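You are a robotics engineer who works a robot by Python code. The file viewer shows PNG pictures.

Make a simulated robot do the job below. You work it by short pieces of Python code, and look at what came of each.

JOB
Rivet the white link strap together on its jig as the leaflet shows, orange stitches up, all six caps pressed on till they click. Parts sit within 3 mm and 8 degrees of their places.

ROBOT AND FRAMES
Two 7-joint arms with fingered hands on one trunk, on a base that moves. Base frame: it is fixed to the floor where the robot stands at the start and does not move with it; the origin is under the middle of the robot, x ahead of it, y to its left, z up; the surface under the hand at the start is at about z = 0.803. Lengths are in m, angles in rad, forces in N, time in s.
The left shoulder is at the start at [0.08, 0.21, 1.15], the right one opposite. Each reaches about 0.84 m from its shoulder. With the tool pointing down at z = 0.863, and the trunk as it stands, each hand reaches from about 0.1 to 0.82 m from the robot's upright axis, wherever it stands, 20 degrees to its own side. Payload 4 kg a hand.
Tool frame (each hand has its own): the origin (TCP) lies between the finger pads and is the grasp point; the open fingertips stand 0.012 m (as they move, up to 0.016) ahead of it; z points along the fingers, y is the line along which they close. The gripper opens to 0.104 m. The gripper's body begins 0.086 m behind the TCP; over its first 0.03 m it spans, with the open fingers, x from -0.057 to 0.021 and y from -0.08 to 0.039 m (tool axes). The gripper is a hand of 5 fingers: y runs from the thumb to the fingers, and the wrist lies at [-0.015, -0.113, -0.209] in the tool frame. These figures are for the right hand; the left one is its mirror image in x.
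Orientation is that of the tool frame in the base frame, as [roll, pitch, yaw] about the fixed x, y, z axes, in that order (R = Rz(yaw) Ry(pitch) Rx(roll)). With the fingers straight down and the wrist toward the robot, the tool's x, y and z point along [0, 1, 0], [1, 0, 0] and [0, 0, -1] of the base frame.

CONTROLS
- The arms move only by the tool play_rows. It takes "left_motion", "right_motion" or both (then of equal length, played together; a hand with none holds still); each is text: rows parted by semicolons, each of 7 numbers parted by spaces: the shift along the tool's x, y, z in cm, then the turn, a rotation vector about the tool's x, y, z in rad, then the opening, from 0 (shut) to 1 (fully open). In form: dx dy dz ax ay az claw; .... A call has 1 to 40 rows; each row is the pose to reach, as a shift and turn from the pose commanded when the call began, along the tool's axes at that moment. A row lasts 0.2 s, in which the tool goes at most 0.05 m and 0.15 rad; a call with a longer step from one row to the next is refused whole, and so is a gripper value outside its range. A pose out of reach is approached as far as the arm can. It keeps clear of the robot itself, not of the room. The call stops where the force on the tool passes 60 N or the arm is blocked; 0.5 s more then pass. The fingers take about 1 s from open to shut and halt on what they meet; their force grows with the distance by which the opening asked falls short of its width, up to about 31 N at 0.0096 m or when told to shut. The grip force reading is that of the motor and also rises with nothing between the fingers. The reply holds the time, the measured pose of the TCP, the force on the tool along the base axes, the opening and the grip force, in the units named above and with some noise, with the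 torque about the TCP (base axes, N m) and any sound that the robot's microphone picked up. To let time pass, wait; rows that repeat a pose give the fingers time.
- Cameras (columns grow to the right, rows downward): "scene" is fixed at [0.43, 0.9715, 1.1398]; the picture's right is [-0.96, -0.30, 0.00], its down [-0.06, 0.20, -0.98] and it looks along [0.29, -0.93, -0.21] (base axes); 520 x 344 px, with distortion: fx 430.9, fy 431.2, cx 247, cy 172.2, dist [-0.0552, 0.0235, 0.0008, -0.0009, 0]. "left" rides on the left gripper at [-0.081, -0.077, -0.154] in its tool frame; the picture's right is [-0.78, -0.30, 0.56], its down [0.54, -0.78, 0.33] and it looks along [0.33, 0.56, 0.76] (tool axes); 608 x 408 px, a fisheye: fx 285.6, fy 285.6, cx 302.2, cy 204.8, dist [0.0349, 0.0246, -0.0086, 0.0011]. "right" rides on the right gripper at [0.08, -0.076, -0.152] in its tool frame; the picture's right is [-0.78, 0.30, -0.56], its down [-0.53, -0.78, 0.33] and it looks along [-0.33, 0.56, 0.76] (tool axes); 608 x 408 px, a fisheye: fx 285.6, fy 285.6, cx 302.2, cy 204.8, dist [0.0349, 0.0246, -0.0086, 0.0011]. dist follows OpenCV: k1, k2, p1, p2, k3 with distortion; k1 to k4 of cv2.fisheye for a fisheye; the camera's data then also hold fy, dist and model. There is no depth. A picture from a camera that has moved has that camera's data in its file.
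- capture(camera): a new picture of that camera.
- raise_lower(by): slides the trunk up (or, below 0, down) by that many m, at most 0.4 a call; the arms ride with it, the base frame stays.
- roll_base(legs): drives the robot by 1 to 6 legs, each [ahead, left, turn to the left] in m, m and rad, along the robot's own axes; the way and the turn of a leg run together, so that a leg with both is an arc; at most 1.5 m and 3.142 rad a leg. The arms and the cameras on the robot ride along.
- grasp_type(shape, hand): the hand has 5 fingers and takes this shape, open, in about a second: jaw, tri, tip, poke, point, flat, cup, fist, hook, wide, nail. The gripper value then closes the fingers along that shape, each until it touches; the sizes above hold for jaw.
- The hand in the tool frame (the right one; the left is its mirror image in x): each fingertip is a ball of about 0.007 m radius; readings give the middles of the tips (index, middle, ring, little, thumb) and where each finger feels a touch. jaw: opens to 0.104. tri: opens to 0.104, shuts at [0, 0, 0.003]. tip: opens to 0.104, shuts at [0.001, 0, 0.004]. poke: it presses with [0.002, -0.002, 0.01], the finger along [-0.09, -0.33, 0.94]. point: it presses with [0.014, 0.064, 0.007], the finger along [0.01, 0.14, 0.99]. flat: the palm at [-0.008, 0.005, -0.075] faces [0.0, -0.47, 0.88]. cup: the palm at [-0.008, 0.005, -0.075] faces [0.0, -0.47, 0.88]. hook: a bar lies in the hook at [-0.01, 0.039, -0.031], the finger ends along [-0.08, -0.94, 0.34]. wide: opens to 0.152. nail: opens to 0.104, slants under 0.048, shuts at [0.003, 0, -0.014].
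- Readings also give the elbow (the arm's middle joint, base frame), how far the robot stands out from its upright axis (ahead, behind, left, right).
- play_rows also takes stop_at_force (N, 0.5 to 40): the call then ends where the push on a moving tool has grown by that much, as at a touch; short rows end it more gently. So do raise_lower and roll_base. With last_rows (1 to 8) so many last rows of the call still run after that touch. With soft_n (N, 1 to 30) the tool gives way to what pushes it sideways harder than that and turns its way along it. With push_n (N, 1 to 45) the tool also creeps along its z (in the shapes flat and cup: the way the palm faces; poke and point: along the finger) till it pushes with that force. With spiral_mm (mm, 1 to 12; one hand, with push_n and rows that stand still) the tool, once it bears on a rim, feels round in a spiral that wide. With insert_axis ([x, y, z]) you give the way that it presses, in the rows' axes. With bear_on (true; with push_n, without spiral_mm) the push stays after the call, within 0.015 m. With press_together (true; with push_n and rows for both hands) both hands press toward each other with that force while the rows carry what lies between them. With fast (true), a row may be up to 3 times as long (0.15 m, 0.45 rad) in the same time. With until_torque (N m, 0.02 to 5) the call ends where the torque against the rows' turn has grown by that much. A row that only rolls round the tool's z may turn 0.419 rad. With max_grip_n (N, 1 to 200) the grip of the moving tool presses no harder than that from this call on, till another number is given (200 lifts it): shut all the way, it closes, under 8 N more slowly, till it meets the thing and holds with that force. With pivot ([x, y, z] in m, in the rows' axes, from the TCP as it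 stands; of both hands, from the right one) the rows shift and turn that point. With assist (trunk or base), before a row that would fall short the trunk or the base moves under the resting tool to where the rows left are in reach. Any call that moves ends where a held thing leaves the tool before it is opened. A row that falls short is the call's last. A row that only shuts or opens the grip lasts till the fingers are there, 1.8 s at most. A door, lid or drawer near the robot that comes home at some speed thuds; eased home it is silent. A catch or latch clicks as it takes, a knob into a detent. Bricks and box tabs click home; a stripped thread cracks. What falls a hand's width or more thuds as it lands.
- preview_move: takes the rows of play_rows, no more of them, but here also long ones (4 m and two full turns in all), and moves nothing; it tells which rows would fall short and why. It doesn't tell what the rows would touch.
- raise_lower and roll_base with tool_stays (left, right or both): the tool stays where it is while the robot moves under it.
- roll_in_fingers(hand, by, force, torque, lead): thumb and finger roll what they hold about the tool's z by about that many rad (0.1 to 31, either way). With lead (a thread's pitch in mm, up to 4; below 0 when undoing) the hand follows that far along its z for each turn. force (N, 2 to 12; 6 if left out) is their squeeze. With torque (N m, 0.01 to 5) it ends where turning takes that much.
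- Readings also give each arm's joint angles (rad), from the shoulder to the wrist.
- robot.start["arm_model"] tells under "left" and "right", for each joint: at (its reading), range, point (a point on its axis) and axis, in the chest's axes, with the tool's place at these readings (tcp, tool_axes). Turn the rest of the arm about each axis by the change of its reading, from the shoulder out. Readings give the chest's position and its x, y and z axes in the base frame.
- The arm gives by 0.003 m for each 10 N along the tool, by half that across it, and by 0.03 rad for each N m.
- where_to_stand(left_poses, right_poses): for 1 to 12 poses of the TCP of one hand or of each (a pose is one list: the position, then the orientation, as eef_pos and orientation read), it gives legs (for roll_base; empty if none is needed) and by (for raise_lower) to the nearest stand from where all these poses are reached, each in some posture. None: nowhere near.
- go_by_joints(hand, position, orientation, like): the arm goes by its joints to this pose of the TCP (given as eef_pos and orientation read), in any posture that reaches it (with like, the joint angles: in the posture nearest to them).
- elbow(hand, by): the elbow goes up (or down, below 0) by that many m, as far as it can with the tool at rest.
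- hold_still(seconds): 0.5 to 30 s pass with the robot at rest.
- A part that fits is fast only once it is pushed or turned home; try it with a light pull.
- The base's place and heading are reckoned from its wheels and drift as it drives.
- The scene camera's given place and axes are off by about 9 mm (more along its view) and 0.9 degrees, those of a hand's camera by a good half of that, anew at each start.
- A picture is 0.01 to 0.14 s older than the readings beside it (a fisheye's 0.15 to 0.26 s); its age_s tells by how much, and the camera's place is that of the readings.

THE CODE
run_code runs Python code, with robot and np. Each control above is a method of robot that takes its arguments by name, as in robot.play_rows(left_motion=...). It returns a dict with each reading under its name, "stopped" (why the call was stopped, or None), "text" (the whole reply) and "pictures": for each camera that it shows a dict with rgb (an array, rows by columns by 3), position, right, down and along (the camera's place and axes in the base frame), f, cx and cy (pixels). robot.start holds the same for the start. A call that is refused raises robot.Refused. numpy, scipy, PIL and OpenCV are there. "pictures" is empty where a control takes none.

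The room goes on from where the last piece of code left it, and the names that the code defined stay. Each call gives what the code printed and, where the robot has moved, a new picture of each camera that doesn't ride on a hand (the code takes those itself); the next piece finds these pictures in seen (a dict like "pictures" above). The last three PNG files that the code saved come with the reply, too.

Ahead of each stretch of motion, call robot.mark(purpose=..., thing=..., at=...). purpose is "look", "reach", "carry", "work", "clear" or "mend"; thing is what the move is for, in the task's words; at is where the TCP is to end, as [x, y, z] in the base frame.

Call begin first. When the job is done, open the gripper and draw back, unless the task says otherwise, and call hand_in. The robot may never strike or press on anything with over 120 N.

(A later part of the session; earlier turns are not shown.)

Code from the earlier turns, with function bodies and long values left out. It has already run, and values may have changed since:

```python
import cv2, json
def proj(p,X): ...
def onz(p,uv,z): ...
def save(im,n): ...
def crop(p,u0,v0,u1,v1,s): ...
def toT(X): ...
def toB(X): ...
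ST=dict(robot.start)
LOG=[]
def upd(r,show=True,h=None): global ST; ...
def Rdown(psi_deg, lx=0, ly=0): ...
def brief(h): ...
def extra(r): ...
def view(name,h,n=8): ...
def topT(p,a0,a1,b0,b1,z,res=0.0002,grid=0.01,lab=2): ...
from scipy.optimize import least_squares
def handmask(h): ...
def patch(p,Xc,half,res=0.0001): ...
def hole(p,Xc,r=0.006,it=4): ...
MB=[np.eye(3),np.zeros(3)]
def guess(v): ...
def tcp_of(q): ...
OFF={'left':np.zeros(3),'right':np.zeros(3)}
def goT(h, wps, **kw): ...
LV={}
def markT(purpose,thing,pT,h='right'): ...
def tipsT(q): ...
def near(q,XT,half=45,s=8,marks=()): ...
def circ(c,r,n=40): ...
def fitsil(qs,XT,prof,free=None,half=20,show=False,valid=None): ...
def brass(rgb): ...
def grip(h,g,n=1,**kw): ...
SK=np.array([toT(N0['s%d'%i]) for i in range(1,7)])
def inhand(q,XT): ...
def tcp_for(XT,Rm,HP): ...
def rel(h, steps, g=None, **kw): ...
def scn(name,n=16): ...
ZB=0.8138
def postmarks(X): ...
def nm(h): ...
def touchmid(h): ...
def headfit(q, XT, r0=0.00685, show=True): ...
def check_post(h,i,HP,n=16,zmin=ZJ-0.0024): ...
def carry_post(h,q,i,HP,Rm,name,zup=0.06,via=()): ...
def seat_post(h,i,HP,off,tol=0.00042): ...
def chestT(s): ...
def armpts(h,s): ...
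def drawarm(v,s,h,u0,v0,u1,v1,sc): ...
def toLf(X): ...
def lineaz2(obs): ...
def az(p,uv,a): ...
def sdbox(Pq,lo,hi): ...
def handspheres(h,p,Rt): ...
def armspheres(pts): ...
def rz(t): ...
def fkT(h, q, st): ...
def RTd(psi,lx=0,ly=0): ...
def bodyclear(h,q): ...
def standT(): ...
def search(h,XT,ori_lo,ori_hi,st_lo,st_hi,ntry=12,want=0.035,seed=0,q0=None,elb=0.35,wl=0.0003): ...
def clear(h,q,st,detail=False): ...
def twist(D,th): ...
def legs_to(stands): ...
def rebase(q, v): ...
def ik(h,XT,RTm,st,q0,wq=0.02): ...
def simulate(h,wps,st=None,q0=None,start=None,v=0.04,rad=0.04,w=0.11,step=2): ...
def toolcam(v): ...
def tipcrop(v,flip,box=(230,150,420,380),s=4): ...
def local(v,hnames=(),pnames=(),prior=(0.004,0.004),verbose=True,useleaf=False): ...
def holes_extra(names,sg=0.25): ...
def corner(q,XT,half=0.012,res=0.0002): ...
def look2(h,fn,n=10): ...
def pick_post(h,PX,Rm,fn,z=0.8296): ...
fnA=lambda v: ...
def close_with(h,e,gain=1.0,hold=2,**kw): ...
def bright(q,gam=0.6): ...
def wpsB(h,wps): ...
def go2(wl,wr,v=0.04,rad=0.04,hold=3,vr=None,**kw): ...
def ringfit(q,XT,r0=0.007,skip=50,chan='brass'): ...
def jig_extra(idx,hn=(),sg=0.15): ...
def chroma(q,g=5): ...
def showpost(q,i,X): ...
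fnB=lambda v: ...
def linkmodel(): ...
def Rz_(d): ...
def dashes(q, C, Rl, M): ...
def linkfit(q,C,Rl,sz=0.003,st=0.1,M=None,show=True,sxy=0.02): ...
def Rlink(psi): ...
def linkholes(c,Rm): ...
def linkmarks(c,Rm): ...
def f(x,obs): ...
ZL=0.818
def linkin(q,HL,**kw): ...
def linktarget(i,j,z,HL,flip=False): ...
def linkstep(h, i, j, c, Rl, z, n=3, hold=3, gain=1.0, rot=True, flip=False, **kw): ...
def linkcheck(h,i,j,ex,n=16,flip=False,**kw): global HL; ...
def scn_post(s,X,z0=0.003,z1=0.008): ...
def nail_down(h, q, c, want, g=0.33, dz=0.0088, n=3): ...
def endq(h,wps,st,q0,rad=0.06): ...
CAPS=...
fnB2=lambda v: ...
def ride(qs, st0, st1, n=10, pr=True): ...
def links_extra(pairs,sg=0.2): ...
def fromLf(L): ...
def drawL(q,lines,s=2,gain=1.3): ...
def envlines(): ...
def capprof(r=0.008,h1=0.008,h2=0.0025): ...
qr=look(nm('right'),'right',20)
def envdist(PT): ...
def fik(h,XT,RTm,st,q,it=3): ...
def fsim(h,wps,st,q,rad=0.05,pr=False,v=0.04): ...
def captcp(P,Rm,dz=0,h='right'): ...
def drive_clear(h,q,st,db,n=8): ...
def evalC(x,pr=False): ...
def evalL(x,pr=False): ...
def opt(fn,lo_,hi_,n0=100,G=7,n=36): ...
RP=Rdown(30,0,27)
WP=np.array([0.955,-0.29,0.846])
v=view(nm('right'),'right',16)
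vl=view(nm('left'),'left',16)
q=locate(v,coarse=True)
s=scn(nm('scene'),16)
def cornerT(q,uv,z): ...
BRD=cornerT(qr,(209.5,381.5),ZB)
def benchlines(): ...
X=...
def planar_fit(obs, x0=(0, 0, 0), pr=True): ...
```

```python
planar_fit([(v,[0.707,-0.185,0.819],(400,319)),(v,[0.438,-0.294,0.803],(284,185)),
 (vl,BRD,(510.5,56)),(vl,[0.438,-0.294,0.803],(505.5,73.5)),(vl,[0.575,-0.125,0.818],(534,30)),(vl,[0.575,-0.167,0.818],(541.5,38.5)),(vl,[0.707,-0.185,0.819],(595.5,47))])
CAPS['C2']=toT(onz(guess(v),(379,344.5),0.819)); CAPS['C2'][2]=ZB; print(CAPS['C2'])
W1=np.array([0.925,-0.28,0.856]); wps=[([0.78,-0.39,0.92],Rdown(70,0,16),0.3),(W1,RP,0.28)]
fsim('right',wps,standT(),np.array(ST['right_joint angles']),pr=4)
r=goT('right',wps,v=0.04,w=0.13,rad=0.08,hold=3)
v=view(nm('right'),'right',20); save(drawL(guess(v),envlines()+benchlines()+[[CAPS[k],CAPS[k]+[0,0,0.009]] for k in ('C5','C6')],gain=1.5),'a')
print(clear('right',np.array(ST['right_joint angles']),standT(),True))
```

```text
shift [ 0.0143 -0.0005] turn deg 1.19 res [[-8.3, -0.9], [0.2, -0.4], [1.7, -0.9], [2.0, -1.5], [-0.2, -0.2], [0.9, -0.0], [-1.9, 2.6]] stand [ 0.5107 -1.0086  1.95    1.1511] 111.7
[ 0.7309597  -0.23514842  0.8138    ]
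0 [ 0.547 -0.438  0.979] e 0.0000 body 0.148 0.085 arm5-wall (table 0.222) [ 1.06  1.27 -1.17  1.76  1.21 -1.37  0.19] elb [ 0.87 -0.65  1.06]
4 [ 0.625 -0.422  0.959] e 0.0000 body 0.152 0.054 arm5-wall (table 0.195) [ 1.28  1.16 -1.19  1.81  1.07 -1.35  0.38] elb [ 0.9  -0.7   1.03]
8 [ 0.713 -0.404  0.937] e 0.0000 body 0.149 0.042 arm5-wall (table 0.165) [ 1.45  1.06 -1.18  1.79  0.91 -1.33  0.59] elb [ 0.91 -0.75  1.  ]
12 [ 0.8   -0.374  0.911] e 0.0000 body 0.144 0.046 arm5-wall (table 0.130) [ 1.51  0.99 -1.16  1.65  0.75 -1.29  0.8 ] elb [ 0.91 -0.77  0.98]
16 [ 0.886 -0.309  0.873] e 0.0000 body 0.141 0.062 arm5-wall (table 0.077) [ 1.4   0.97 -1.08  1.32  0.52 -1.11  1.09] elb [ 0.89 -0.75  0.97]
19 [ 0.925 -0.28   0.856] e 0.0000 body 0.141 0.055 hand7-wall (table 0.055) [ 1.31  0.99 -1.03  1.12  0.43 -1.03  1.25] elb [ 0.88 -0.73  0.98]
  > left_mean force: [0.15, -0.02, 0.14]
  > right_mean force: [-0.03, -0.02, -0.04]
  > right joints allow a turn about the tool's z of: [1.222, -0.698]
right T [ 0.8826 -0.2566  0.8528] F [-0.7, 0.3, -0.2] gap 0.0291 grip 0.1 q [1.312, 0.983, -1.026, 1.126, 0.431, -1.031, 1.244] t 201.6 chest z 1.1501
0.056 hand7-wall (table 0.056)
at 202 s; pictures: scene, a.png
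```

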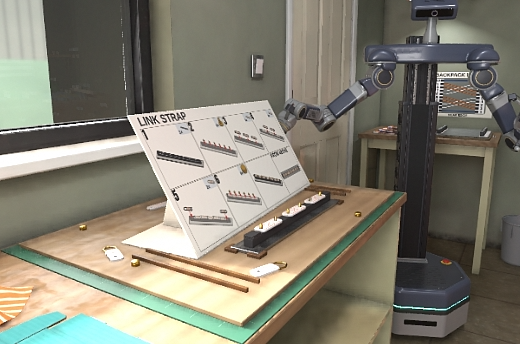

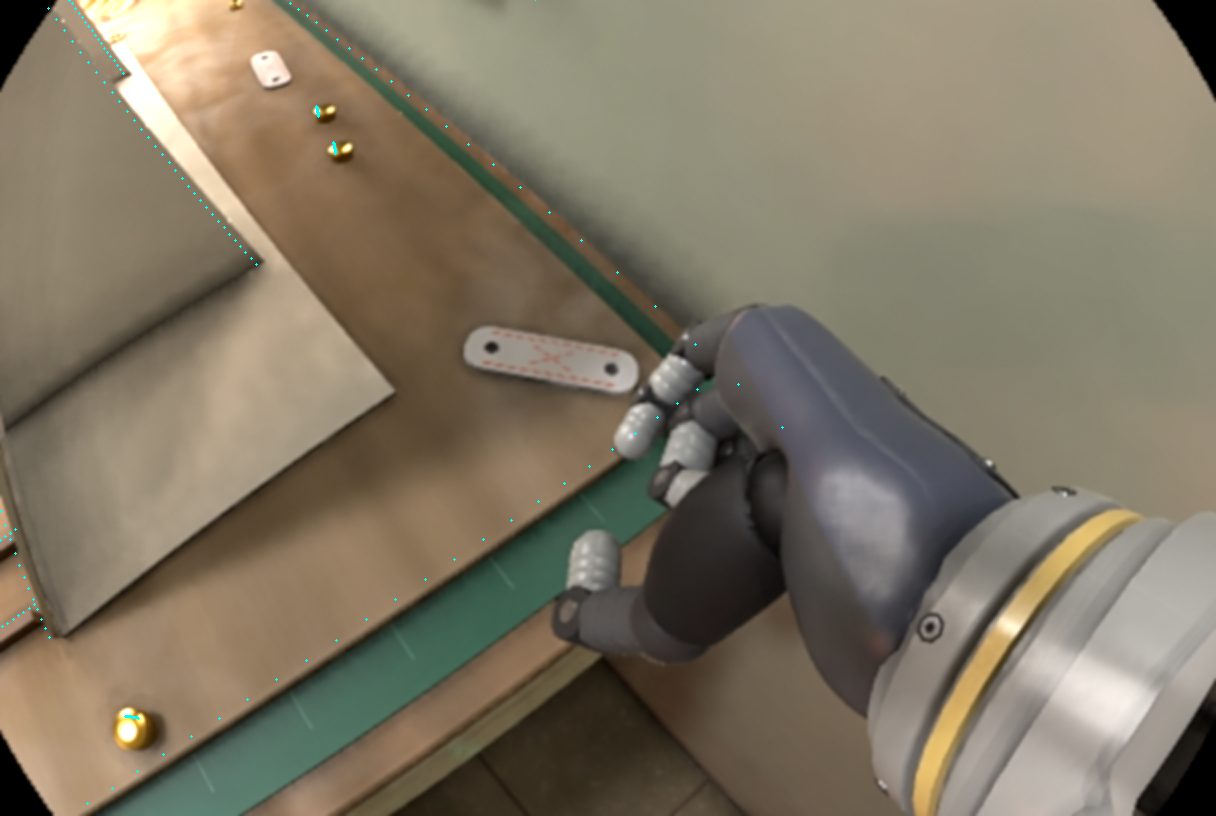

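```python
vM=view(nm('right'),'right',40); b=dict(vM); b['rgb']=np.clip(vM['rgbf']*1.4,0,255).astype(np.uint8)
def gridcrop(p,u0,v0,u1,v1,sc):
    im=crop(p,u0,v0,u1,v1,sc).copy()
    for u in range((u0+9)//10*10,u1,10):
        for v_ in range((v0+9)//10*10,v1,10): cv2.drawMarker(im,(int((u-u0+.5)*sc-.5),int((v_-v0+.5)*sc-.5)),(0,200,255),0,5,1)
        cv2.putText(im,str(u),(int((u-u0)*sc)-10,12),0,0.4,(255,0,0),1)
    for v_ in range((v0+9)//10*10,v1,10): cv2.putText(im,str(v_),(0,int((v_-v0+.5)*sc)+4),0,0.4,(255,0,0),1)
    return im
save(gridcrop(b,100,0,210,140,7),'a'); save(gridcrop(b,0,180,210,385,5),'b')
```

```text
at 202 s; pictures: a.png, b.png
```

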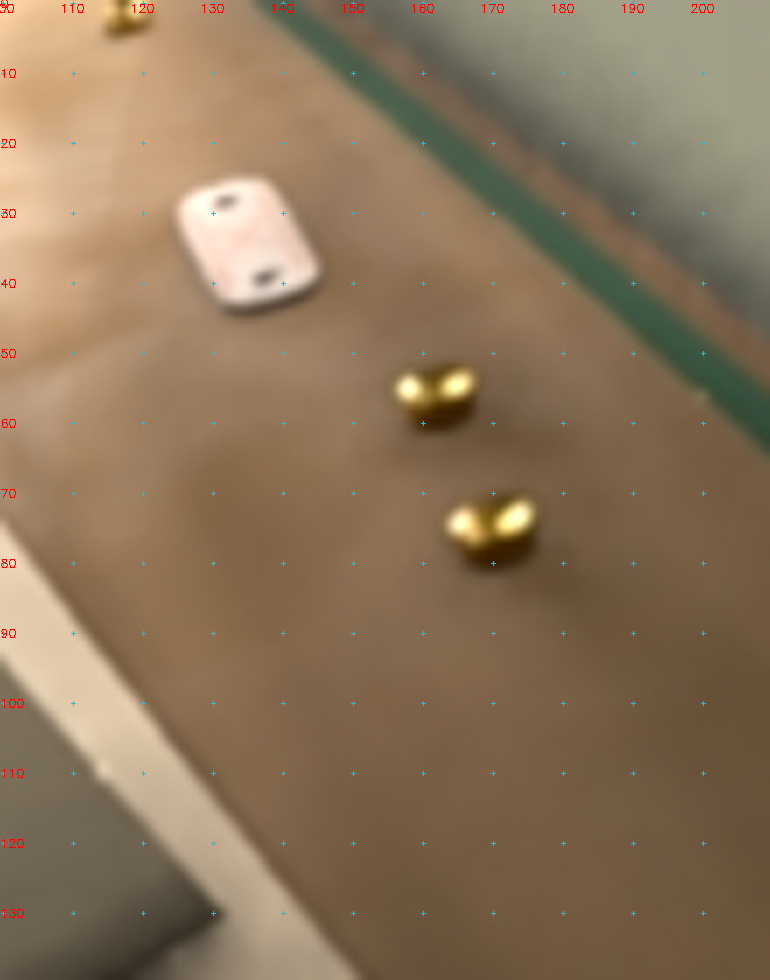

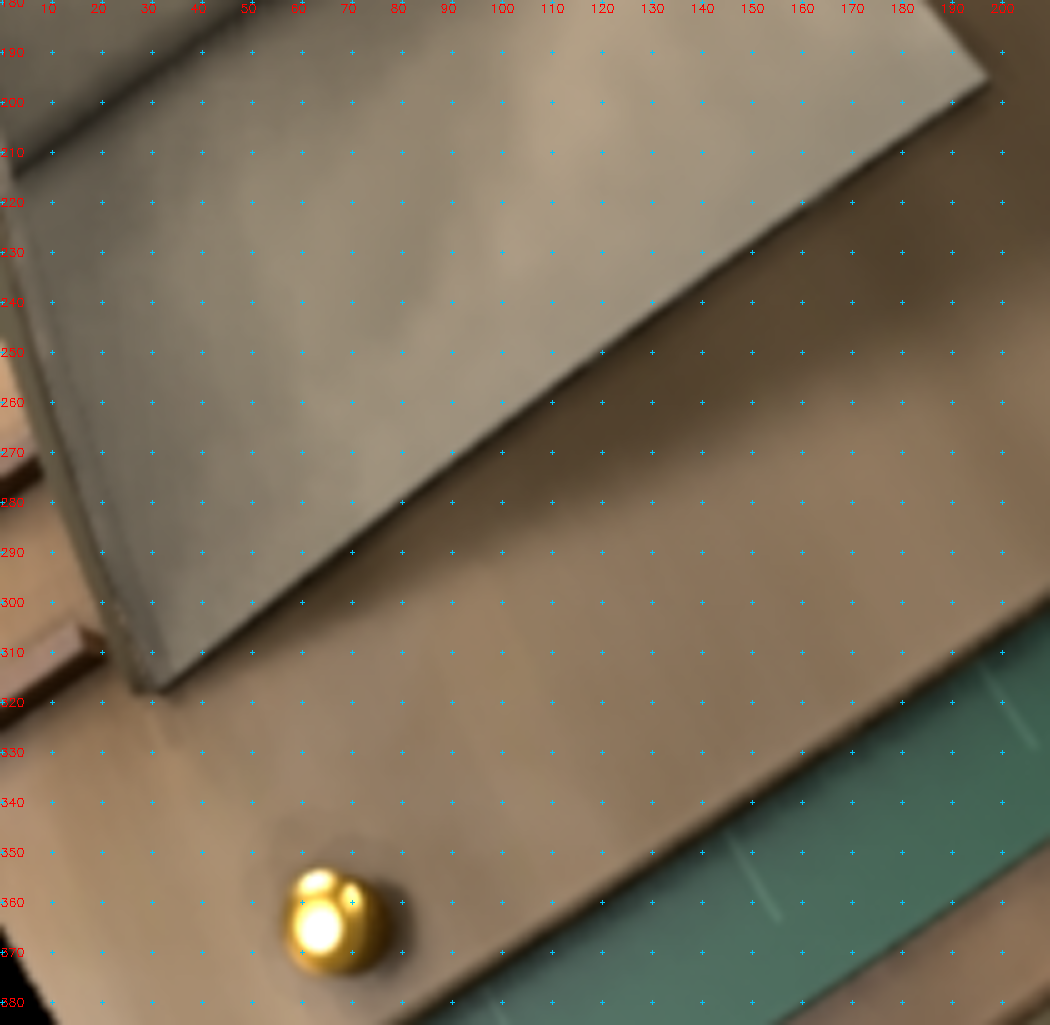

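```python
c2,R2=np.array([0.9676,0.2178,0.8178]),Rlink(-6.03); h2=linkholes(c2,R2)
obs=[(vM,[0.707,-0.185,0.817],(26.5,318)),(vM,h2[0],(132,28.5)),(vM,h2[1],(137.5,39.3)),(vM,[0.992,0.448,0.819],(117.5,1.5)),(vM,CAPS['C5']+[0,0,0.005],(162,56)),(vM,CAPS['C6']+[0,0,0.005],(170,75.5))]
planar_fit(obs)
qM=guess(vM); qM['tcp']=tcp_of(qM); print('tcp',toT(qM['tcp'][0]))
for nme,uv,z in (('plate corner',(197.5,194.5),0.817),('rib foot',(132,130.5),0.817),('rib front',(2,214),0.817),('C2',(66.5,364),0.8205),('C5',(162,56),0.819),('C6',(170,75.5),0.819)): print(nme,toT(onz(qM,uv,z)).round(4))
c3,R3=linkfit(qM,[0.971,-0.194,ZL],Rlink(45),st=0.02,sz=0.003) or (None,None)
save(topT(qM,0.68,1.10,-0.32,0.28,0.815,res=0.0005,grid=0.02,lab=2),'a')
```

```text
shift [ 0.0052 -0.001 ] turn deg 0.45 res [[0.1, 1.2], [-0.0, -0.8], [0.3, -0.9], [0.5, -0.2], [-0.9, -1.1], [-0.3, -1.9]] stand [ 0.5164 -1.0097  1.9578  1.1516] 112.2
tcp [ 0.92313253 -0.27888989  0.8543    ]
plate corner [ 0.8993 -0.1714  0.817 ]
rib foot [ 0.8791 -0.0471  0.817 ]
rib front [ 0.7058 -0.0584  0.817 ]
C2 [ 0.7297 -0.2395  0.8205]
C5 [0.9737 0.0902 0.819 ]
C6 [0.9612 0.0275 0.819 ]
few dashes 2
at 202 s; pictures: a.png
```

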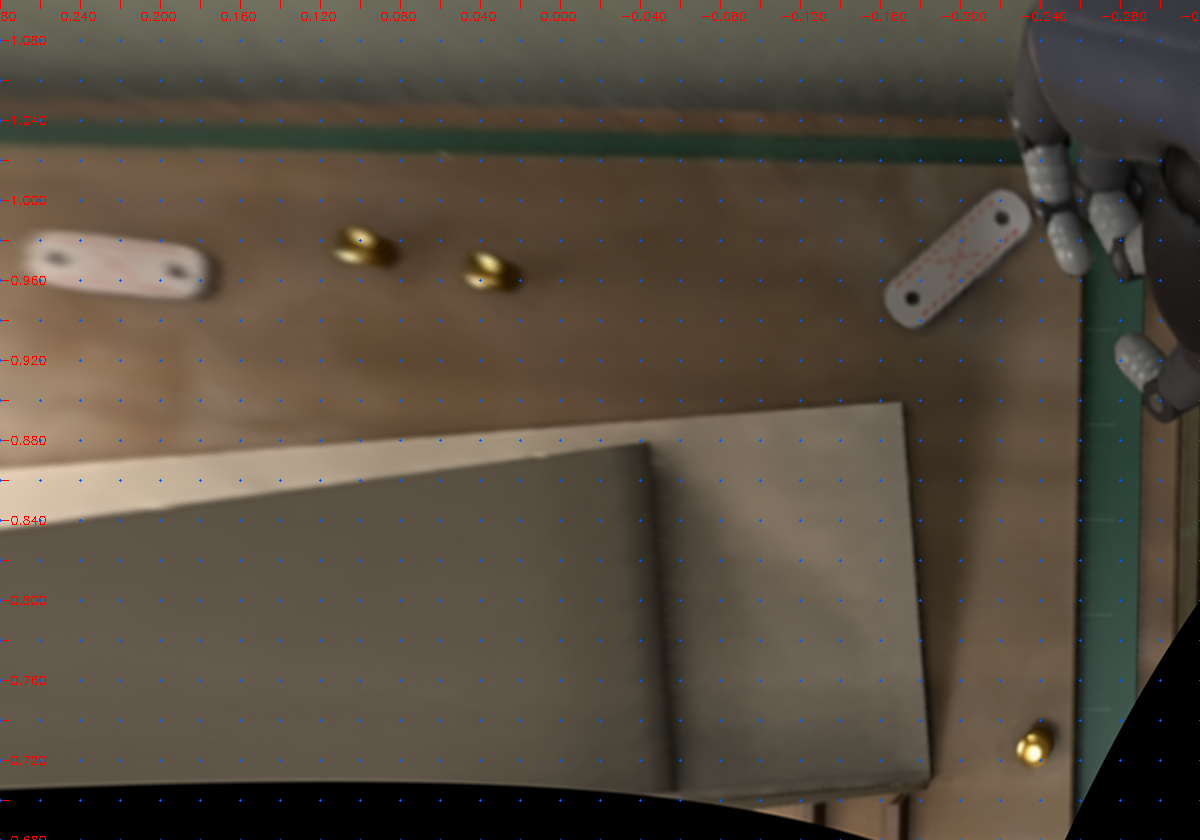

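```python
c3,R3=linkfit(qM,[0.9712,-0.198,ZL],Rlink(42),st=0.02,sz=0.003); print(linkholes(c3,R3))
CAPS['C2']=np.array([0.730,-0.2385,ZB]); CAPS['C5']=np.array([0.974,0.093,ZB]); CAPS['C6']=np.array([0.962,0.031,ZB])
h3=linkholes(c3,R3); h3[:,2]=0.8175
CP=capprof(0.0078,0.007,0.002)
def findcap(q,X,half=0.028):
    im,P=patch(q,toB(X+[0,0,0.005]),half,0.0007); y=cv2.GaussianBlur(brass(im).astype(np.float32),(0,0),5); y*=np.exp(-0.5*(np.linalg.norm(P-P[len(P)//2,len(P)//2],axis=2)/half)**2)
    j,i=np.unravel_index(y.argmax(),y.shape); X=toT(P[j,i])-[0,0,0.005]
    for it in range(2): X=fitsil(q,X,CP,half=22)
    return X
def findhole(q,X,half=0.015):
    im,P=patch(q,toB(X),half,0.0003); g=im.mean(2); d=cv2.GaussianBlur(g,(0,0),6)-cv2.GaussianBlur(g,(0,0),16); rg=cv2.morphologyEx(cv2.GaussianBlur(g,(0,0),3).astype(np.float32),cv2.MORPH_BLACKHAT,cv2.getStructuringElement(cv2.MORPH_ELLIPSE,(41,41)))
    j,i=np.unravel_index(cv2.GaussianBlur(rg,(0,0),5).argmax(),g.shape); return hole(q,P[j,i])[1]
def visible(q,X,m=10):
    d=toB(X)-q['position']
    if d@q['along']/np.linalg.norm(d)<0.35: return False
    u=proj(q,toB(X)); return m+6<u[0]<602-m and m+6<u[1]<402-m and handmask(q['hand'])[int(u[1])-m:int(u[1])+m+1,int(u[0])-m:int(u[0])+m+1].min()>0
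def locback(h,caps,holes,n=14,extra_obs=()):
    v=view(nm(h),h,n); q=guess(v); obs=list(extra_obs)
    for cn in caps:
        if visible(q,CAPS[cn]): obs.append((v,CAPS[cn]+[0,0,0.005],proj(q,toB(findcap(q,CAPS[cn])+[0,0,0.005]))))
    for X in holes:
        if visible(q,X,5): obs.append((v,X,findhole(q,X)))
    if len(obs)>=2: planar_fit(obs)
    q=guess(v); q['tcp']=tcp_of(q); OFF[h]=OFF[h]*0; print('tcp',toT(q['tcp'][0]).round(4),clear(h,np.array(ST[h+'_joint angles']),standT(),True)); return q
def drive(da,db,dh=0,hold=0.5):
    s_=standT(); r=robot.roll_base(legs=legs_to([(s_[0]+da,s_[1]+db,np.degrees(s_[2])+dh)])); upd(r,False); extra(r)
    if hold: upd(robot.hold_still(seconds=hold),False)
    brief('right'); return r
WP=np.array([0.957,-0.27,0.846])
r=goT('right',[(WP,RP,0.28)],v=0.03)
drive(0,0.15)
q=locback('right',['C5','C6'],list(h2)+list(h3))
save(drawL(q,envlines()+[[CAPS[k],CAPS[k]+[0,0,0.009]] for k in ('C5','C6')],gain=1.5),'a')
```

```text
few dashes 0
Traceback (most recent call last):
  File "code163", line 1, in <module>
    c3,R3=linkfit(qM,[0.9712,-0.198,ZL],Rlink(42),st=0.02,sz=0.003); print(linkholes(c3,R3))
    ^^^^^
TypeError: cannot unpack non-iterable NoneType object
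at 202 s; pictures: none, as the robot has not moved
```

```python
cc=np.array([0.9712,-0.198,ZL]); save(near(qM,cc,half=55,s=8,marks=linkmarks(cc,Rlink(42))),'a')
```

```text
crop origin 220 121 scale 8
at 202 s; pictures: a.png
```

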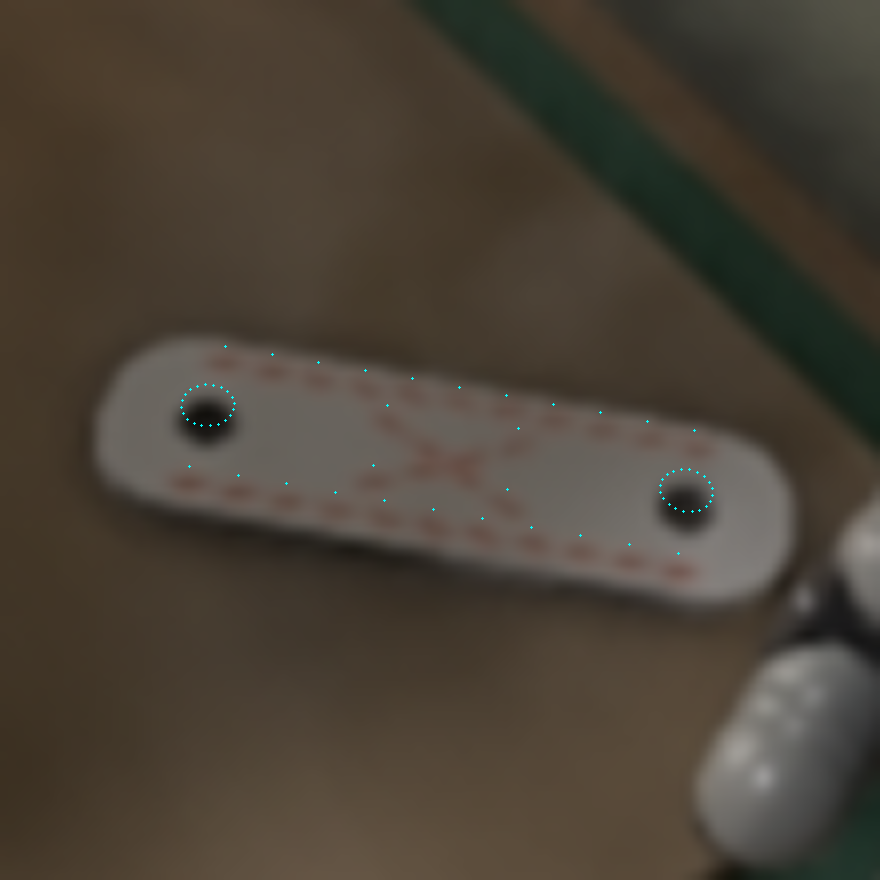

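```python
CAPS['C2']=np.array([0.730,-0.2385,ZB]); CAPS['C5']=np.array([0.974,0.093,ZB]); CAPS['C6']=np.array([0.962,0.031,ZB])
CP=capprof(0.0078,0.007,0.002)
def findcap(q,X,half=0.028):
    im,P=patch(q,toB(X+[0,0,0.005]),half,0.0007); y=cv2.GaussianBlur(brass(im).astype(np.float32),(0,0),5); y*=np.exp(-0.5*(np.linalg.norm(P-P[len(P)//2,len(P)//2],axis=2)/half)**2)
    j,i=np.unravel_index(y.argmax(),y.shape); X=toT(P[j,i])-[0,0,0.005]
    for it in range(2): X=fitsil(q,X,CP,half=22)
    return X
def findhole(q,X,half=0.015):
    im,P=patch(q,toB(X),half,0.0003); g=im.mean(2); rg=cv2.morphologyEx(cv2.GaussianBlur(g,(0,0),3).astype(np.float32),cv2.MORPH_BLACKHAT,cv2.getStructuringElement(cv2.MORPH_ELLIPSE,(41,41)))
    j,i=np.unravel_index(cv2.GaussianBlur(rg,(0,0),5).argmax(),g.shape); return hole(q,P[j,i])[1]
def visible(q,X,m=10):
    d=toB(X)-q['position']
    if d@q['along']/np.linalg.norm(d)<0.35: return False
    u=proj(q,toB(X)); return m+6<u[0]<602-m and m+6<u[1]<402-m and handmask(q['hand'])[int(u[1])-m:int(u[1])+m+1,int(u[0])-m:int(u[0])+m+1].min()>0
def linkinit(q,c,Rl,**kw):
    hs=np.array([toT(onz(q,findhole(q,X),c[2])) for X in linkholes(c,Rl)]); d=hs[0]-hs[1]
    return linkfit(q,hs.mean(0),Rlink(np.degrees(np.arctan2(-d[0],d[1]))),**kw)
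c3,R3=linkinit(qM,cc,Rlink(42),st=0.02,sz=0.001); h3=linkholes(c3,R3); h3[:,2]=0.8175; print(h3)
for cn in ('C5','C6'): print(findcap(qM,CAPS[cn]))
def locback(h,caps,holes,n=14,extra_obs=()):
    v=view(nm(h),h,n); q=guess(v); obs=list(extra_obs)
    for cn in caps:
        if visible(q,CAPS[cn]): obs.append((v,CAPS[cn]+[0,0,0.005],proj(q,toB(findcap(q,CAPS[cn])+[0,0,0.005]))))
    for X in holes:
        if visible(q,X,5): obs.append((v,X,findhole(q,X)))
    if len(obs)>=2: planar_fit(obs)
    q=guess(v); q['tcp']=tcp_of(q); OFF[h]=OFF[h]*0; print('tcp',toT(q['tcp'][0]).round(4),clear(h,np.array(ST[h+'_joint angles']),standT(),True)); return q
def drive(da,db,dh=0,hold=0.5):
    s_=standT(); r=robot.roll_base(legs=legs_to([(s_[0]+da,s_[1]+db,np.degrees(s_[2])+dh)])); upd(r,False); extra(r)
    if hold: upd(robot.hold_still(seconds=hold),False)
    brief('right'); return r
WP=np.array([0.957,-0.27,0.846])
r=goT('right',[(WP,RP,0.28)],v=0.03)
drive(0,0.15)
q=locback('right',['C5','C6'],list(h2)+list(h3))
save(drawL(q,envlines()+[[CAPS[k],CAPS[k]+[0,0,0.009]] for k in ('C5','C6')],gain=1.5),'a')
```

```text
link n=20 med 0.19 px C [ 0.9701 -0.1996  0.8171] yaw 41.50 slope long -0.7 across 0.2 sd [0.19 0.2  0.36] [0.3 0.3 0.2]
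[[ 0.9503252  -0.17732378  0.8175    ]
 [ 0.9898142  -0.22195881  0.8175    ]]
[0.97529489 0.09543551 0.8138    ]
[0.96367874 0.03224591 0.8138    ]
  > right joints allow a turn about the tool's z of: [1.047, -0.698]
right T [ 0.9159 -0.2458  0.846 ] F [0.2, 0.6, -0.3] gap 0.0291 grip 0.1 q [1.299, 1.012, -0.991, 0.99, 0.476, -0.941, 1.162] t 202.7 chest z 1.15
right T [ 0.9106 -0.0963  0.8456] F [-0.1, -0.1, 0.2] gap 0.0291 grip 0.0 q [1.3, 1.012, -0.991, 0.991, 0.473, -0.941, 1.164] t 205.2 chest z 1.1506
shift [-0.0134  0.0038] turn deg -0.75 res [[-0.2, 0.8], [0.2, -0.1], [-0.3, -0.4], [0.2, -0.6]] stand [ 0.5026 -0.8551  1.9424  1.1521] 111.3
tcp [ 0.9531 -0.1216  0.8471] 0.021 hand14-panel (table 0.047)
at 205 s; pictures: scene, a.png
```

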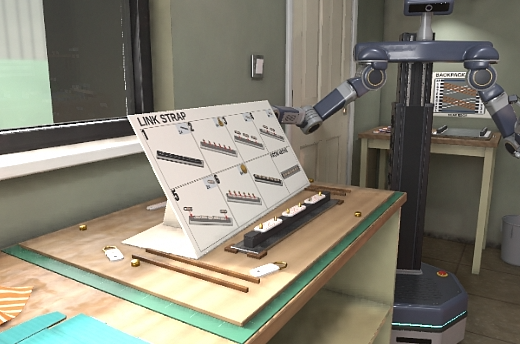

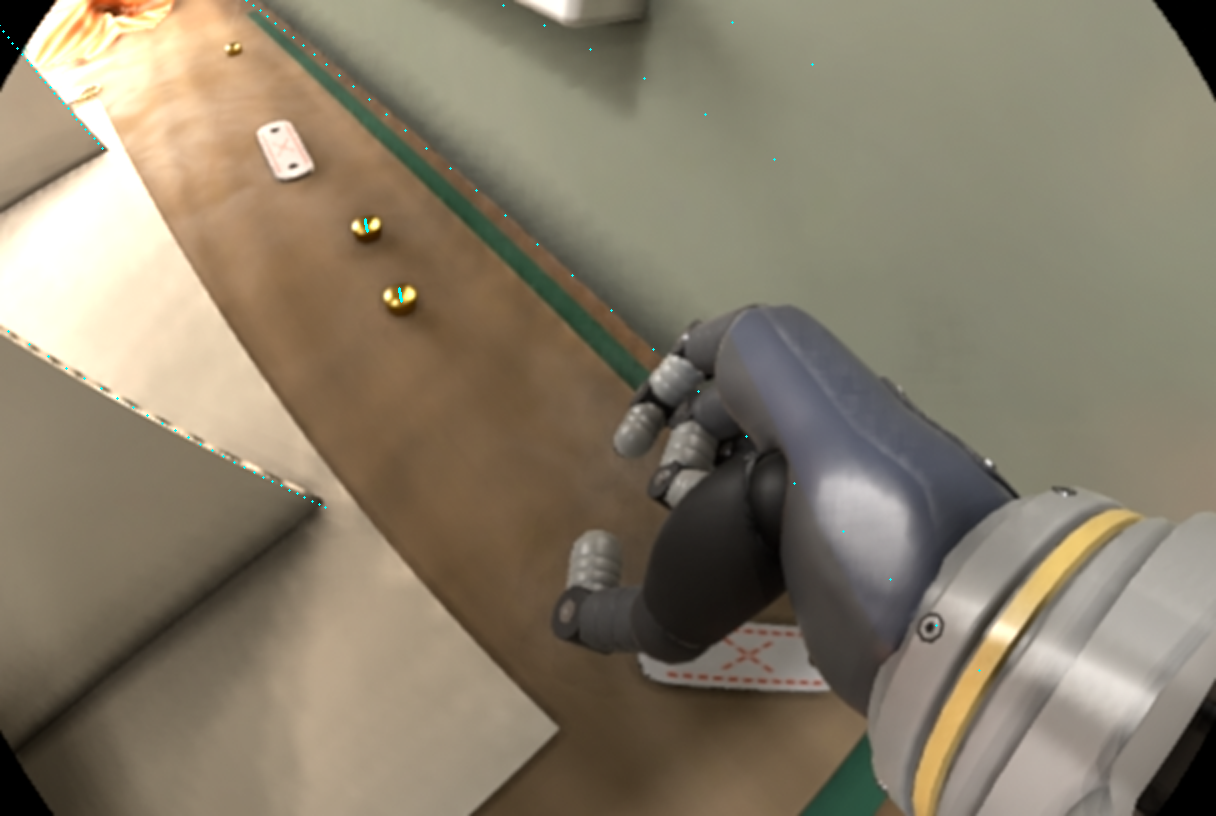

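```python
drive(0.007,0.135)
q=locback('right',['C5','C6'],list(h2))
X=findcap(q,CAPS['C6'],0.015); print(X,inhand(q,X)*1000)
save(drawL(q,envlines()+[[CAPS[k],CAPS[k]+[0,0,0.009]] for k in ('C5','C6')],gain=1.5),'a')
```

```text
right T [0.9174 0.0342 0.8459] F [0.4, -0.8, 0.1] gap 0.0291 grip 0.0 q [1.3, 1.012, -0.991, 0.991, 0.473, -0.941, 1.164] t 207.7 chest z 1.1502
shift [-0.004   0.0042] turn deg -0.10 res [[-0.2, 0.8], [0.1, -0.2], [-0.3, -0.1], [0.3, -0.5]] stand [ 0.5071 -0.7191  1.9376  1.1517] 111.0
tcp [0.9635 0.0117 0.8474] 0.022 hand7-wall (table 0.047)
[0.96178757 0.03092347 0.8138    ] [ 0.19178116  7.6792901  37.96857766]
at 208 s; pictures: scene, a.png
```

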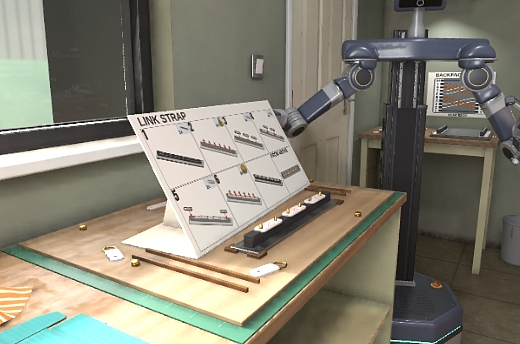

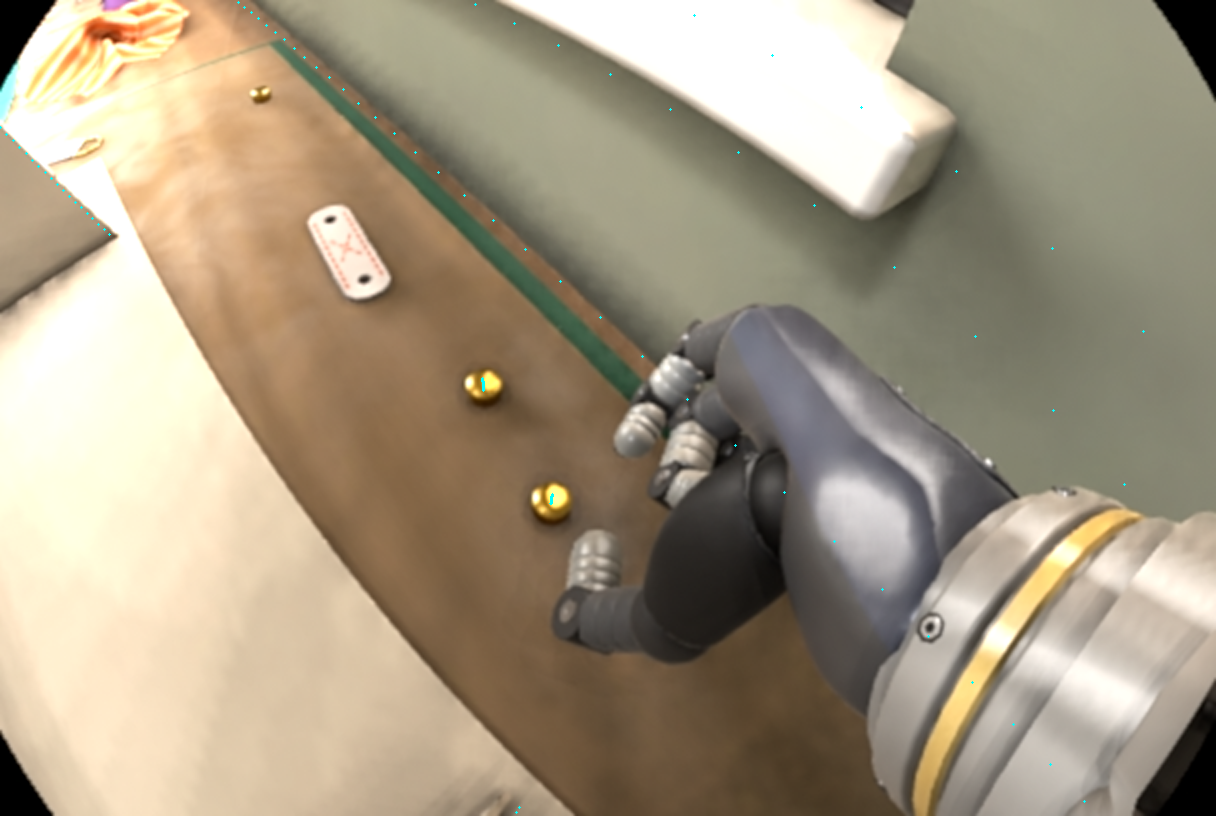

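```python
CAPS['C6']=X; Rk=Rdown(26,0,23)
def ballsT(q): return tipsT(q).mean(0)
def capmarks(X): return [circ(np.array(X)+[0,0,z],0.0078,24) for z in (0,0.007)]
NB={'right':np.array([0.002,-0.0005,-0.0142]),'left':np.array([-0.002,-0.0005,-0.0142])}
t=tcp_for([X[0],X[1],ZB+0.0073+0.007],Rk,NB['right'])
wps=[(t+[0,-0.003,0.014],Rk,0.28),(t,Rk,0.28)]
fsim('right',wps,standT(),np.array(ST['right_joint angles']),pr=3)
r=goT('right',wps,v=0.015,rad=0.01,hold=3)
q=locback('right',['C5'],list(h2))
X=findcap(q,CAPS['C6'],0.008); print(X,'cap minus balls mm',((X-ballsT(q))*1000).round(1))
save(near(q,X+[0,0,0.005],half=40,s=11,marks=capmarks(X)+[tipsT(q)]),'a')
```

```text
0 [0.963 0.015 0.846] e 0.0000 body 0.142 0.023 hand7-wall (table 0.044) [ 1.28  1.02 -0.99  0.96  0.46 -0.94  1.18] elb [ 0.88 -0.43  0.99]
3 [0.961 0.034 0.814] e 0.0000 body 0.141 0.023 arm10-panel (table 0.015) [ 1.14  1.06 -1.    0.76  0.41 -0.9   1.24] elb [ 0.87 -0.4   1.  ]
  > left_mean force: [0.07, -0.04, 0.31]
  > right_mean force: [0.38, -0.24, -0.15]
  > right joints allow a turn about the tool's z of: [0.698, -0.698]
right T [0.9132 0.0568 0.8126] F [0.4, -0.2, 0.0] gap 0.0291 grip 0.1 q [1.148, 1.054, -0.99, 0.773, 0.405, -0.902, 1.241] t 209.5 chest z 1.1502
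shift [-0.0033  0.0025] turn deg -0.24 res [[0.2, 0.7], [-0.7, -0.4], [0.3, -0.9]] stand [ 0.5037 -0.7165  1.9334  1.1517] 110.8
tcp [0.9603 0.0351 0.8141] 0.021 arm10-panel (table 0.017)
[0.96088282 0.03104003 0.8138    ] cap minus balls mm [ -1.3  -0.6 -14.2]
crop origin 263 211 scale 11
at 210 s; pictures: scene, a.png
```

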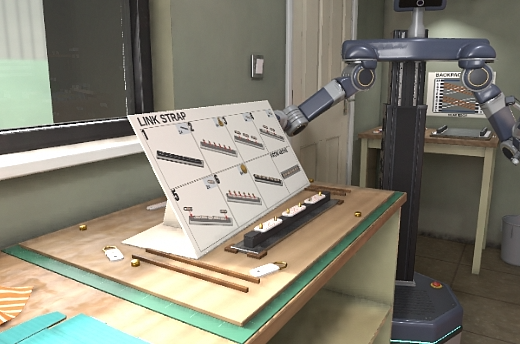

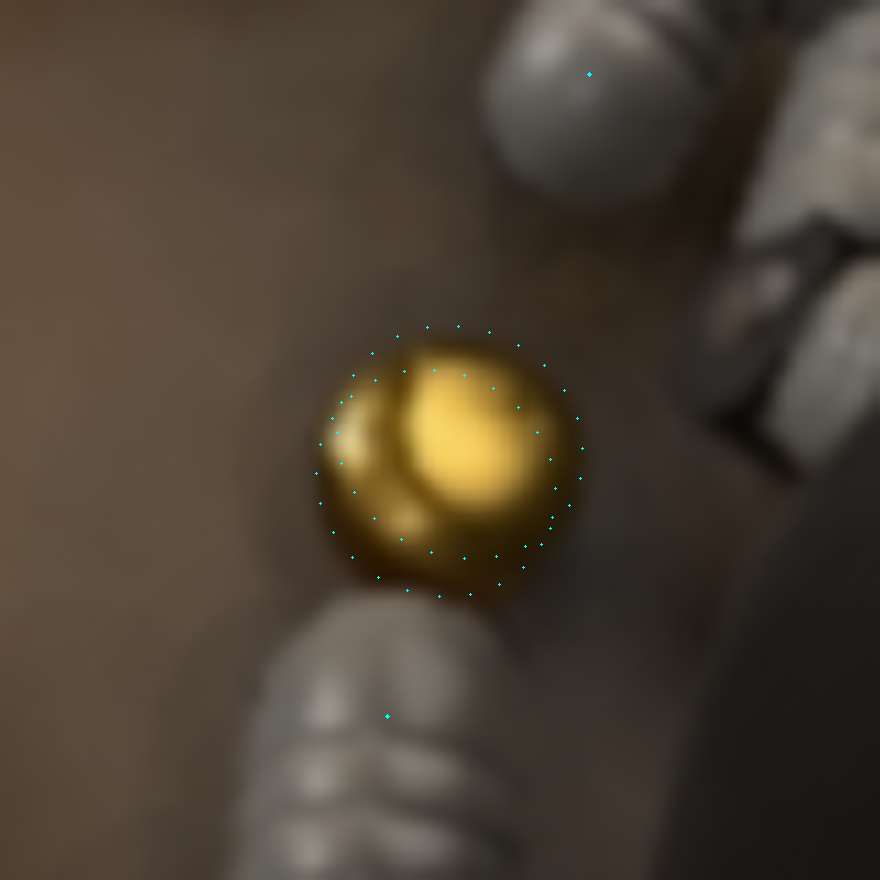

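```python
def press_shut(h,g,mg=5):
    r=grip(h,g,n=3,push_n=2.5)
    if ST[h+'_wrist_force'][2]<1.0 and touchmid(h) is None: r=grip(h,g,n=2,push_n=2.5)
    r=grip(h,0,n=2,push_n=2.5,max_grip_n=mg); return r
r=rel('right',[(-0.001,-0.0004,-0.002),(-0.0016,-0.0006,-0.0045),(-0.0016,-0.0006,-0.006)])
press_shut('right',0.28)
q=locback('right',['C5'],list(h2))
save(near(q,X+[0,0,0.005],half=40,s=11,marks=capmarks(X)+[tipsT(q)]),'a')
```

```text
> right joints allow a turn about the tool's z of: [0.698, -0.698]
right T [0.9111 0.0566 0.8068] F [-0.4, 0.3, -0.1] gap 0.0291 grip 0.0 q [1.147, 1.044, -0.991, 0.77, 0.396, -0.892, 1.248] t 210.4 chest z 1.1502
  > left_mean force: [0.07, -0.12, 0.02]
  > right_mean force: [0.27, -0.12, 1.51]
  > right_touch: [[-0.0033, 0.0172, -0.0066], -, -, -, [-0.0034, -0.0248, -0.0081]]
  > right joints allow a turn about the tool's z of: [0.698, -0.524]
right T [0.9109 0.0567 0.8064] F [0.7, -1.3, 4.0] gap 0.0296 grip 0.1 q [1.141, 1.044, -0.99, 0.763, 0.394, -0.887, 1.25] t 211.2 chest z 1.1503
[[0.002, 0.0232, -0.0133], [0.0017, -0.0229, -0.0153]]
  > left_mean force: [-0.06, 0.04, 0.01]
  > right_mean force: [-0.11, -0.08, 2.42]
  > right_touch: [[-0.0002, 0.0119, -0.0098], -, -, -, [0.0002, -0.0151, -0.0099]]
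  > right joints allow a turn about the tool's z of: [0.698, -0.524]
right T [0.9109 0.0567 0.8063] F [-0.2, -0.4, 3.0] gap 0.0136 grip 0.9 q [1.143, 1.044, -0.99, 0.763, 0.394, -0.888, 1.248] t 212.1 chest z 1.1502
[[0.0032, 0.0117, -0.0136], [0.0028, -0.0177, -0.0149]]
shift [-0.0022  0.0004] turn deg -0.17 res [[0.0, 0.5], [-0.7, -0.2], [0.5, -0.8]] stand [ 0.5012 -0.7165  1.9304  1.1517] 110.6
tcp [0.958  0.0342 0.8078] 0.022 arm10-panel (table 0.010)
crop origin 267 205 scale 11
at 212 s; pictures: scene, a.png
```

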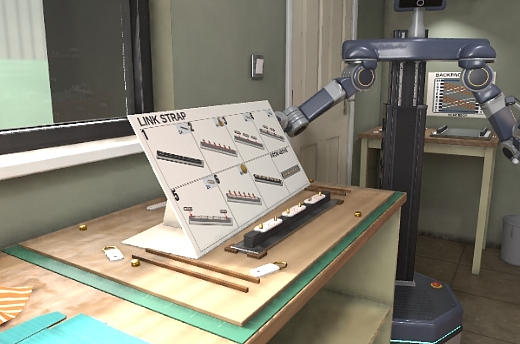

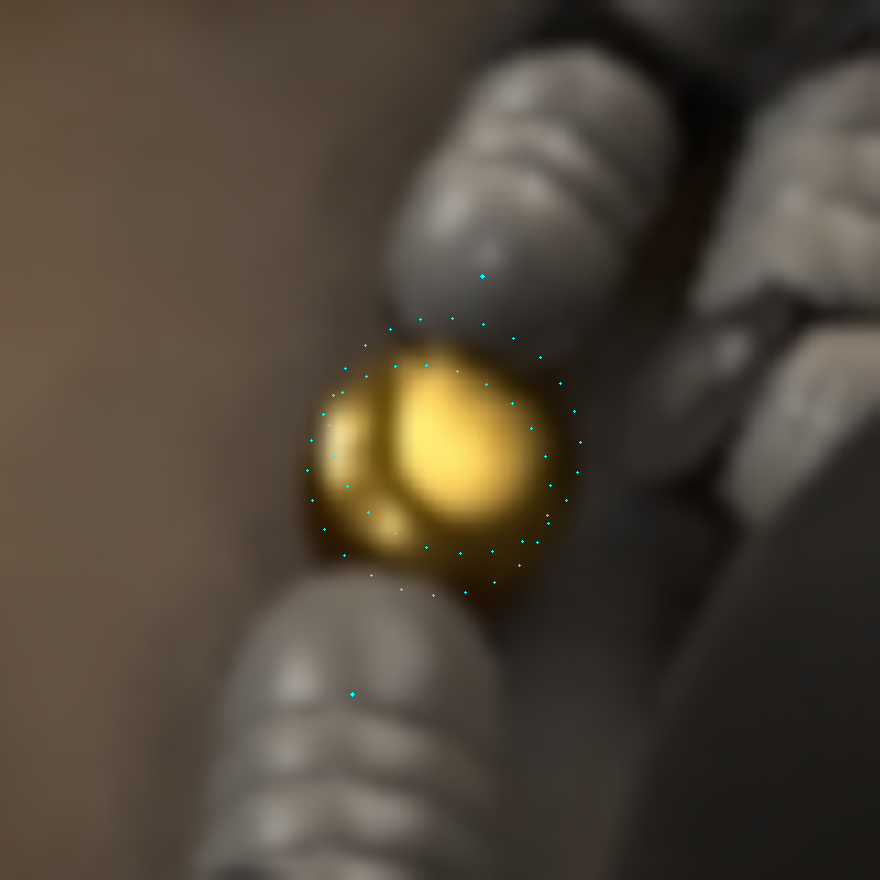

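```python
r=rel('right',[(0,0,0),(0,0,0.0005),(0,0,0.002),(0,0,0.005),(0,0,0.008),(0,0,0.009),(0,0,0.009)],max_grip_n=5); print(ST['right_fingertips'])
q=locback('right',['C5'],list(h2))
save(near(q,ballsT(q),half=40,s=11,marks=[tipsT(q)]),'a')
```

```text
> right_touch: [[0.0024, 0.006, -0.0136], -, -, -, [0.0037, -0.0093, -0.0145]]
  > right joints allow a turn about the tool's z of: [0.698, -0.698]
right T [0.9113 0.0574 0.8149] F [-0.6, -0.3, 0.7] gap 0.0115 grip 3.1 q [1.148, 1.049, -0.984, 0.785, 0.396, -0.913, 1.246] t 213.8 chest z 1.1502
[[0.0038, 0.0112, -0.0138], [-0.0096, -0.0034, -0.0535], [-0.0248, -0.0057, -0.062], [-0.0364, -0.0071, -0.0669], [0.0036, -0.0167, -0.0142]]
shift [-0.0018 -0.0016] turn deg 0.01 res [[-0.2, 0.1], [-0.3, 0.4], [0.5, -0.5]] stand [ 0.4997 -0.7176  1.9306  1.1517] 110.6
tcp [0.9566 0.0334 0.8164] 0.018 arm10-panel (table 0.018)
crop origin 263 207 scale 11
at 214 s; pictures: scene, a.png
```

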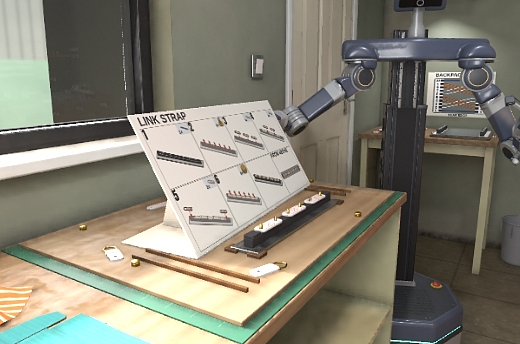

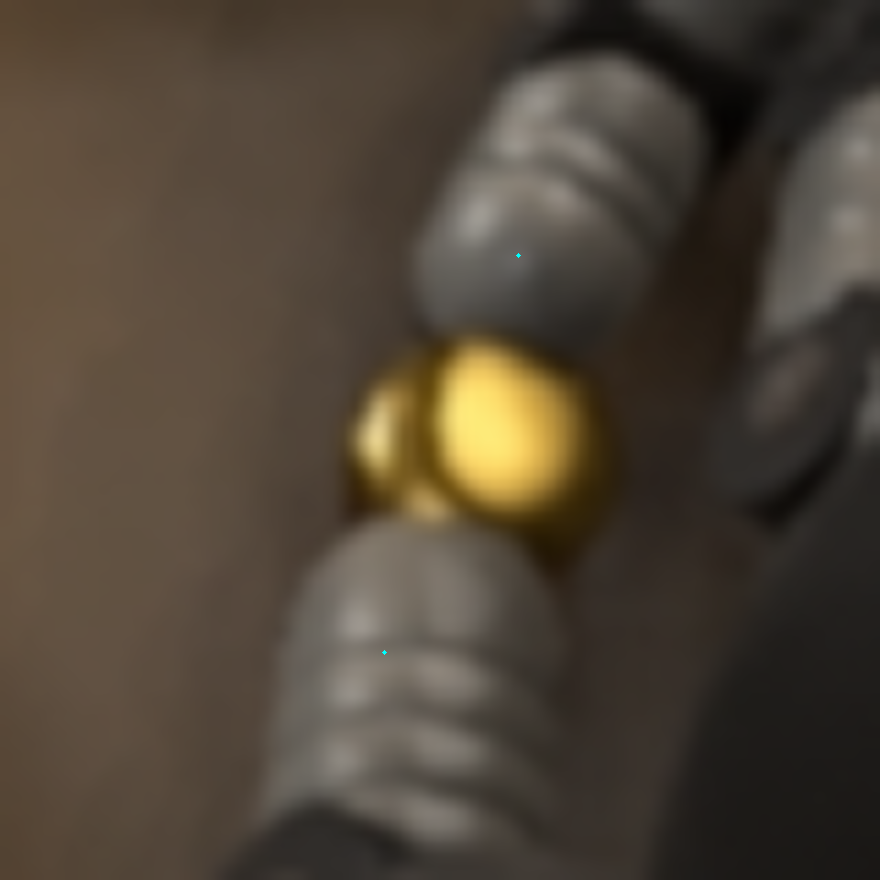

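```python
q0=np.array(ST['right_joint angles']); st=standT()
WP=np.array([0.958,0.012,0.844]); q1,*rest=fsim('right',[(WP,RP)],st,q0); print(rest)
for db in np.arange(0,0.31,0.05): print(round(db,2),clear('right',q1,st+[0.0,-db,0,0],True))
markT('carry','cap',[0.605,-0.21,0.808],'right')
r=goT('right',[(WP,RP,0)],v=0.025)
drive(0.0,-0.29)
q=locback('right',['C5','C2'],list(h2)+list(h3))
save(drawL(q,envlines()+[[CAPS[k],CAPS[k]+[0,0,0.009]] for k in ('C5','C2')],gain=1.5),'a')
```

```text
[np.float64(0.021028065539864263), np.float64(2.055251541433649e-08), np.float64(0.14040050504220752), np.float64(0.5859407070248563)]
0.0 0.026 arm12-panel (table 0.042)
0.05 0.025 arm12-panel (table 0.042)
0.1 0.025 hand7-wall (table 0.042)
0.15 0.024 hand7-wall (table 0.042)
0.2 0.023 hand7-wall (table 0.042)
0.25 0.022 hand7-wall (table 0.042)
0.3 0.021 hand7-wall (table 0.045)
  > right_touch: [[0.0032, 0.0061, -0.0131], -, -, -, [0.003, -0.0099, -0.0144]]
  > right joints allow a turn about the tool's z of: [1.047, -0.698]
right T [0.9129 0.036  0.8412] F [-0.4, -0.8, -0.3] gap 0.0116 grip 2.7 q [1.281, 1.0, -0.962, 0.976, 0.475, -0.937, 1.119] t 215.0 chest z 1.1502
  > right_touch: [[0.003, 0.0056, -0.0128], -, -, -, [0.003, -0.0098, -0.0137]]
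right T [ 0.9302 -0.2484  0.8409] F [-0.1, 0.1, 0.6] gap 0.0116 grip 2.5 q [1.281, 1.0, -0.962, 0.976, 0.475, -0.937, 1.121] t 218.1 chest z 1.1508
shift [ 0.0428 -0.0091] turn deg 2.01 res [[0.8, 2.6], [-6.8, 2.6], [4.2, -5.0], [0.9, 7.6], [-9.9, -3.4]] stand [ 0.5448 -1.0143  1.966   1.1523] 112.6
tcp [ 0.9749 -0.2665  0.8424] 0.003 hand7-wall (table 0.043)
at 218 s; pictures: scene, a.png
```

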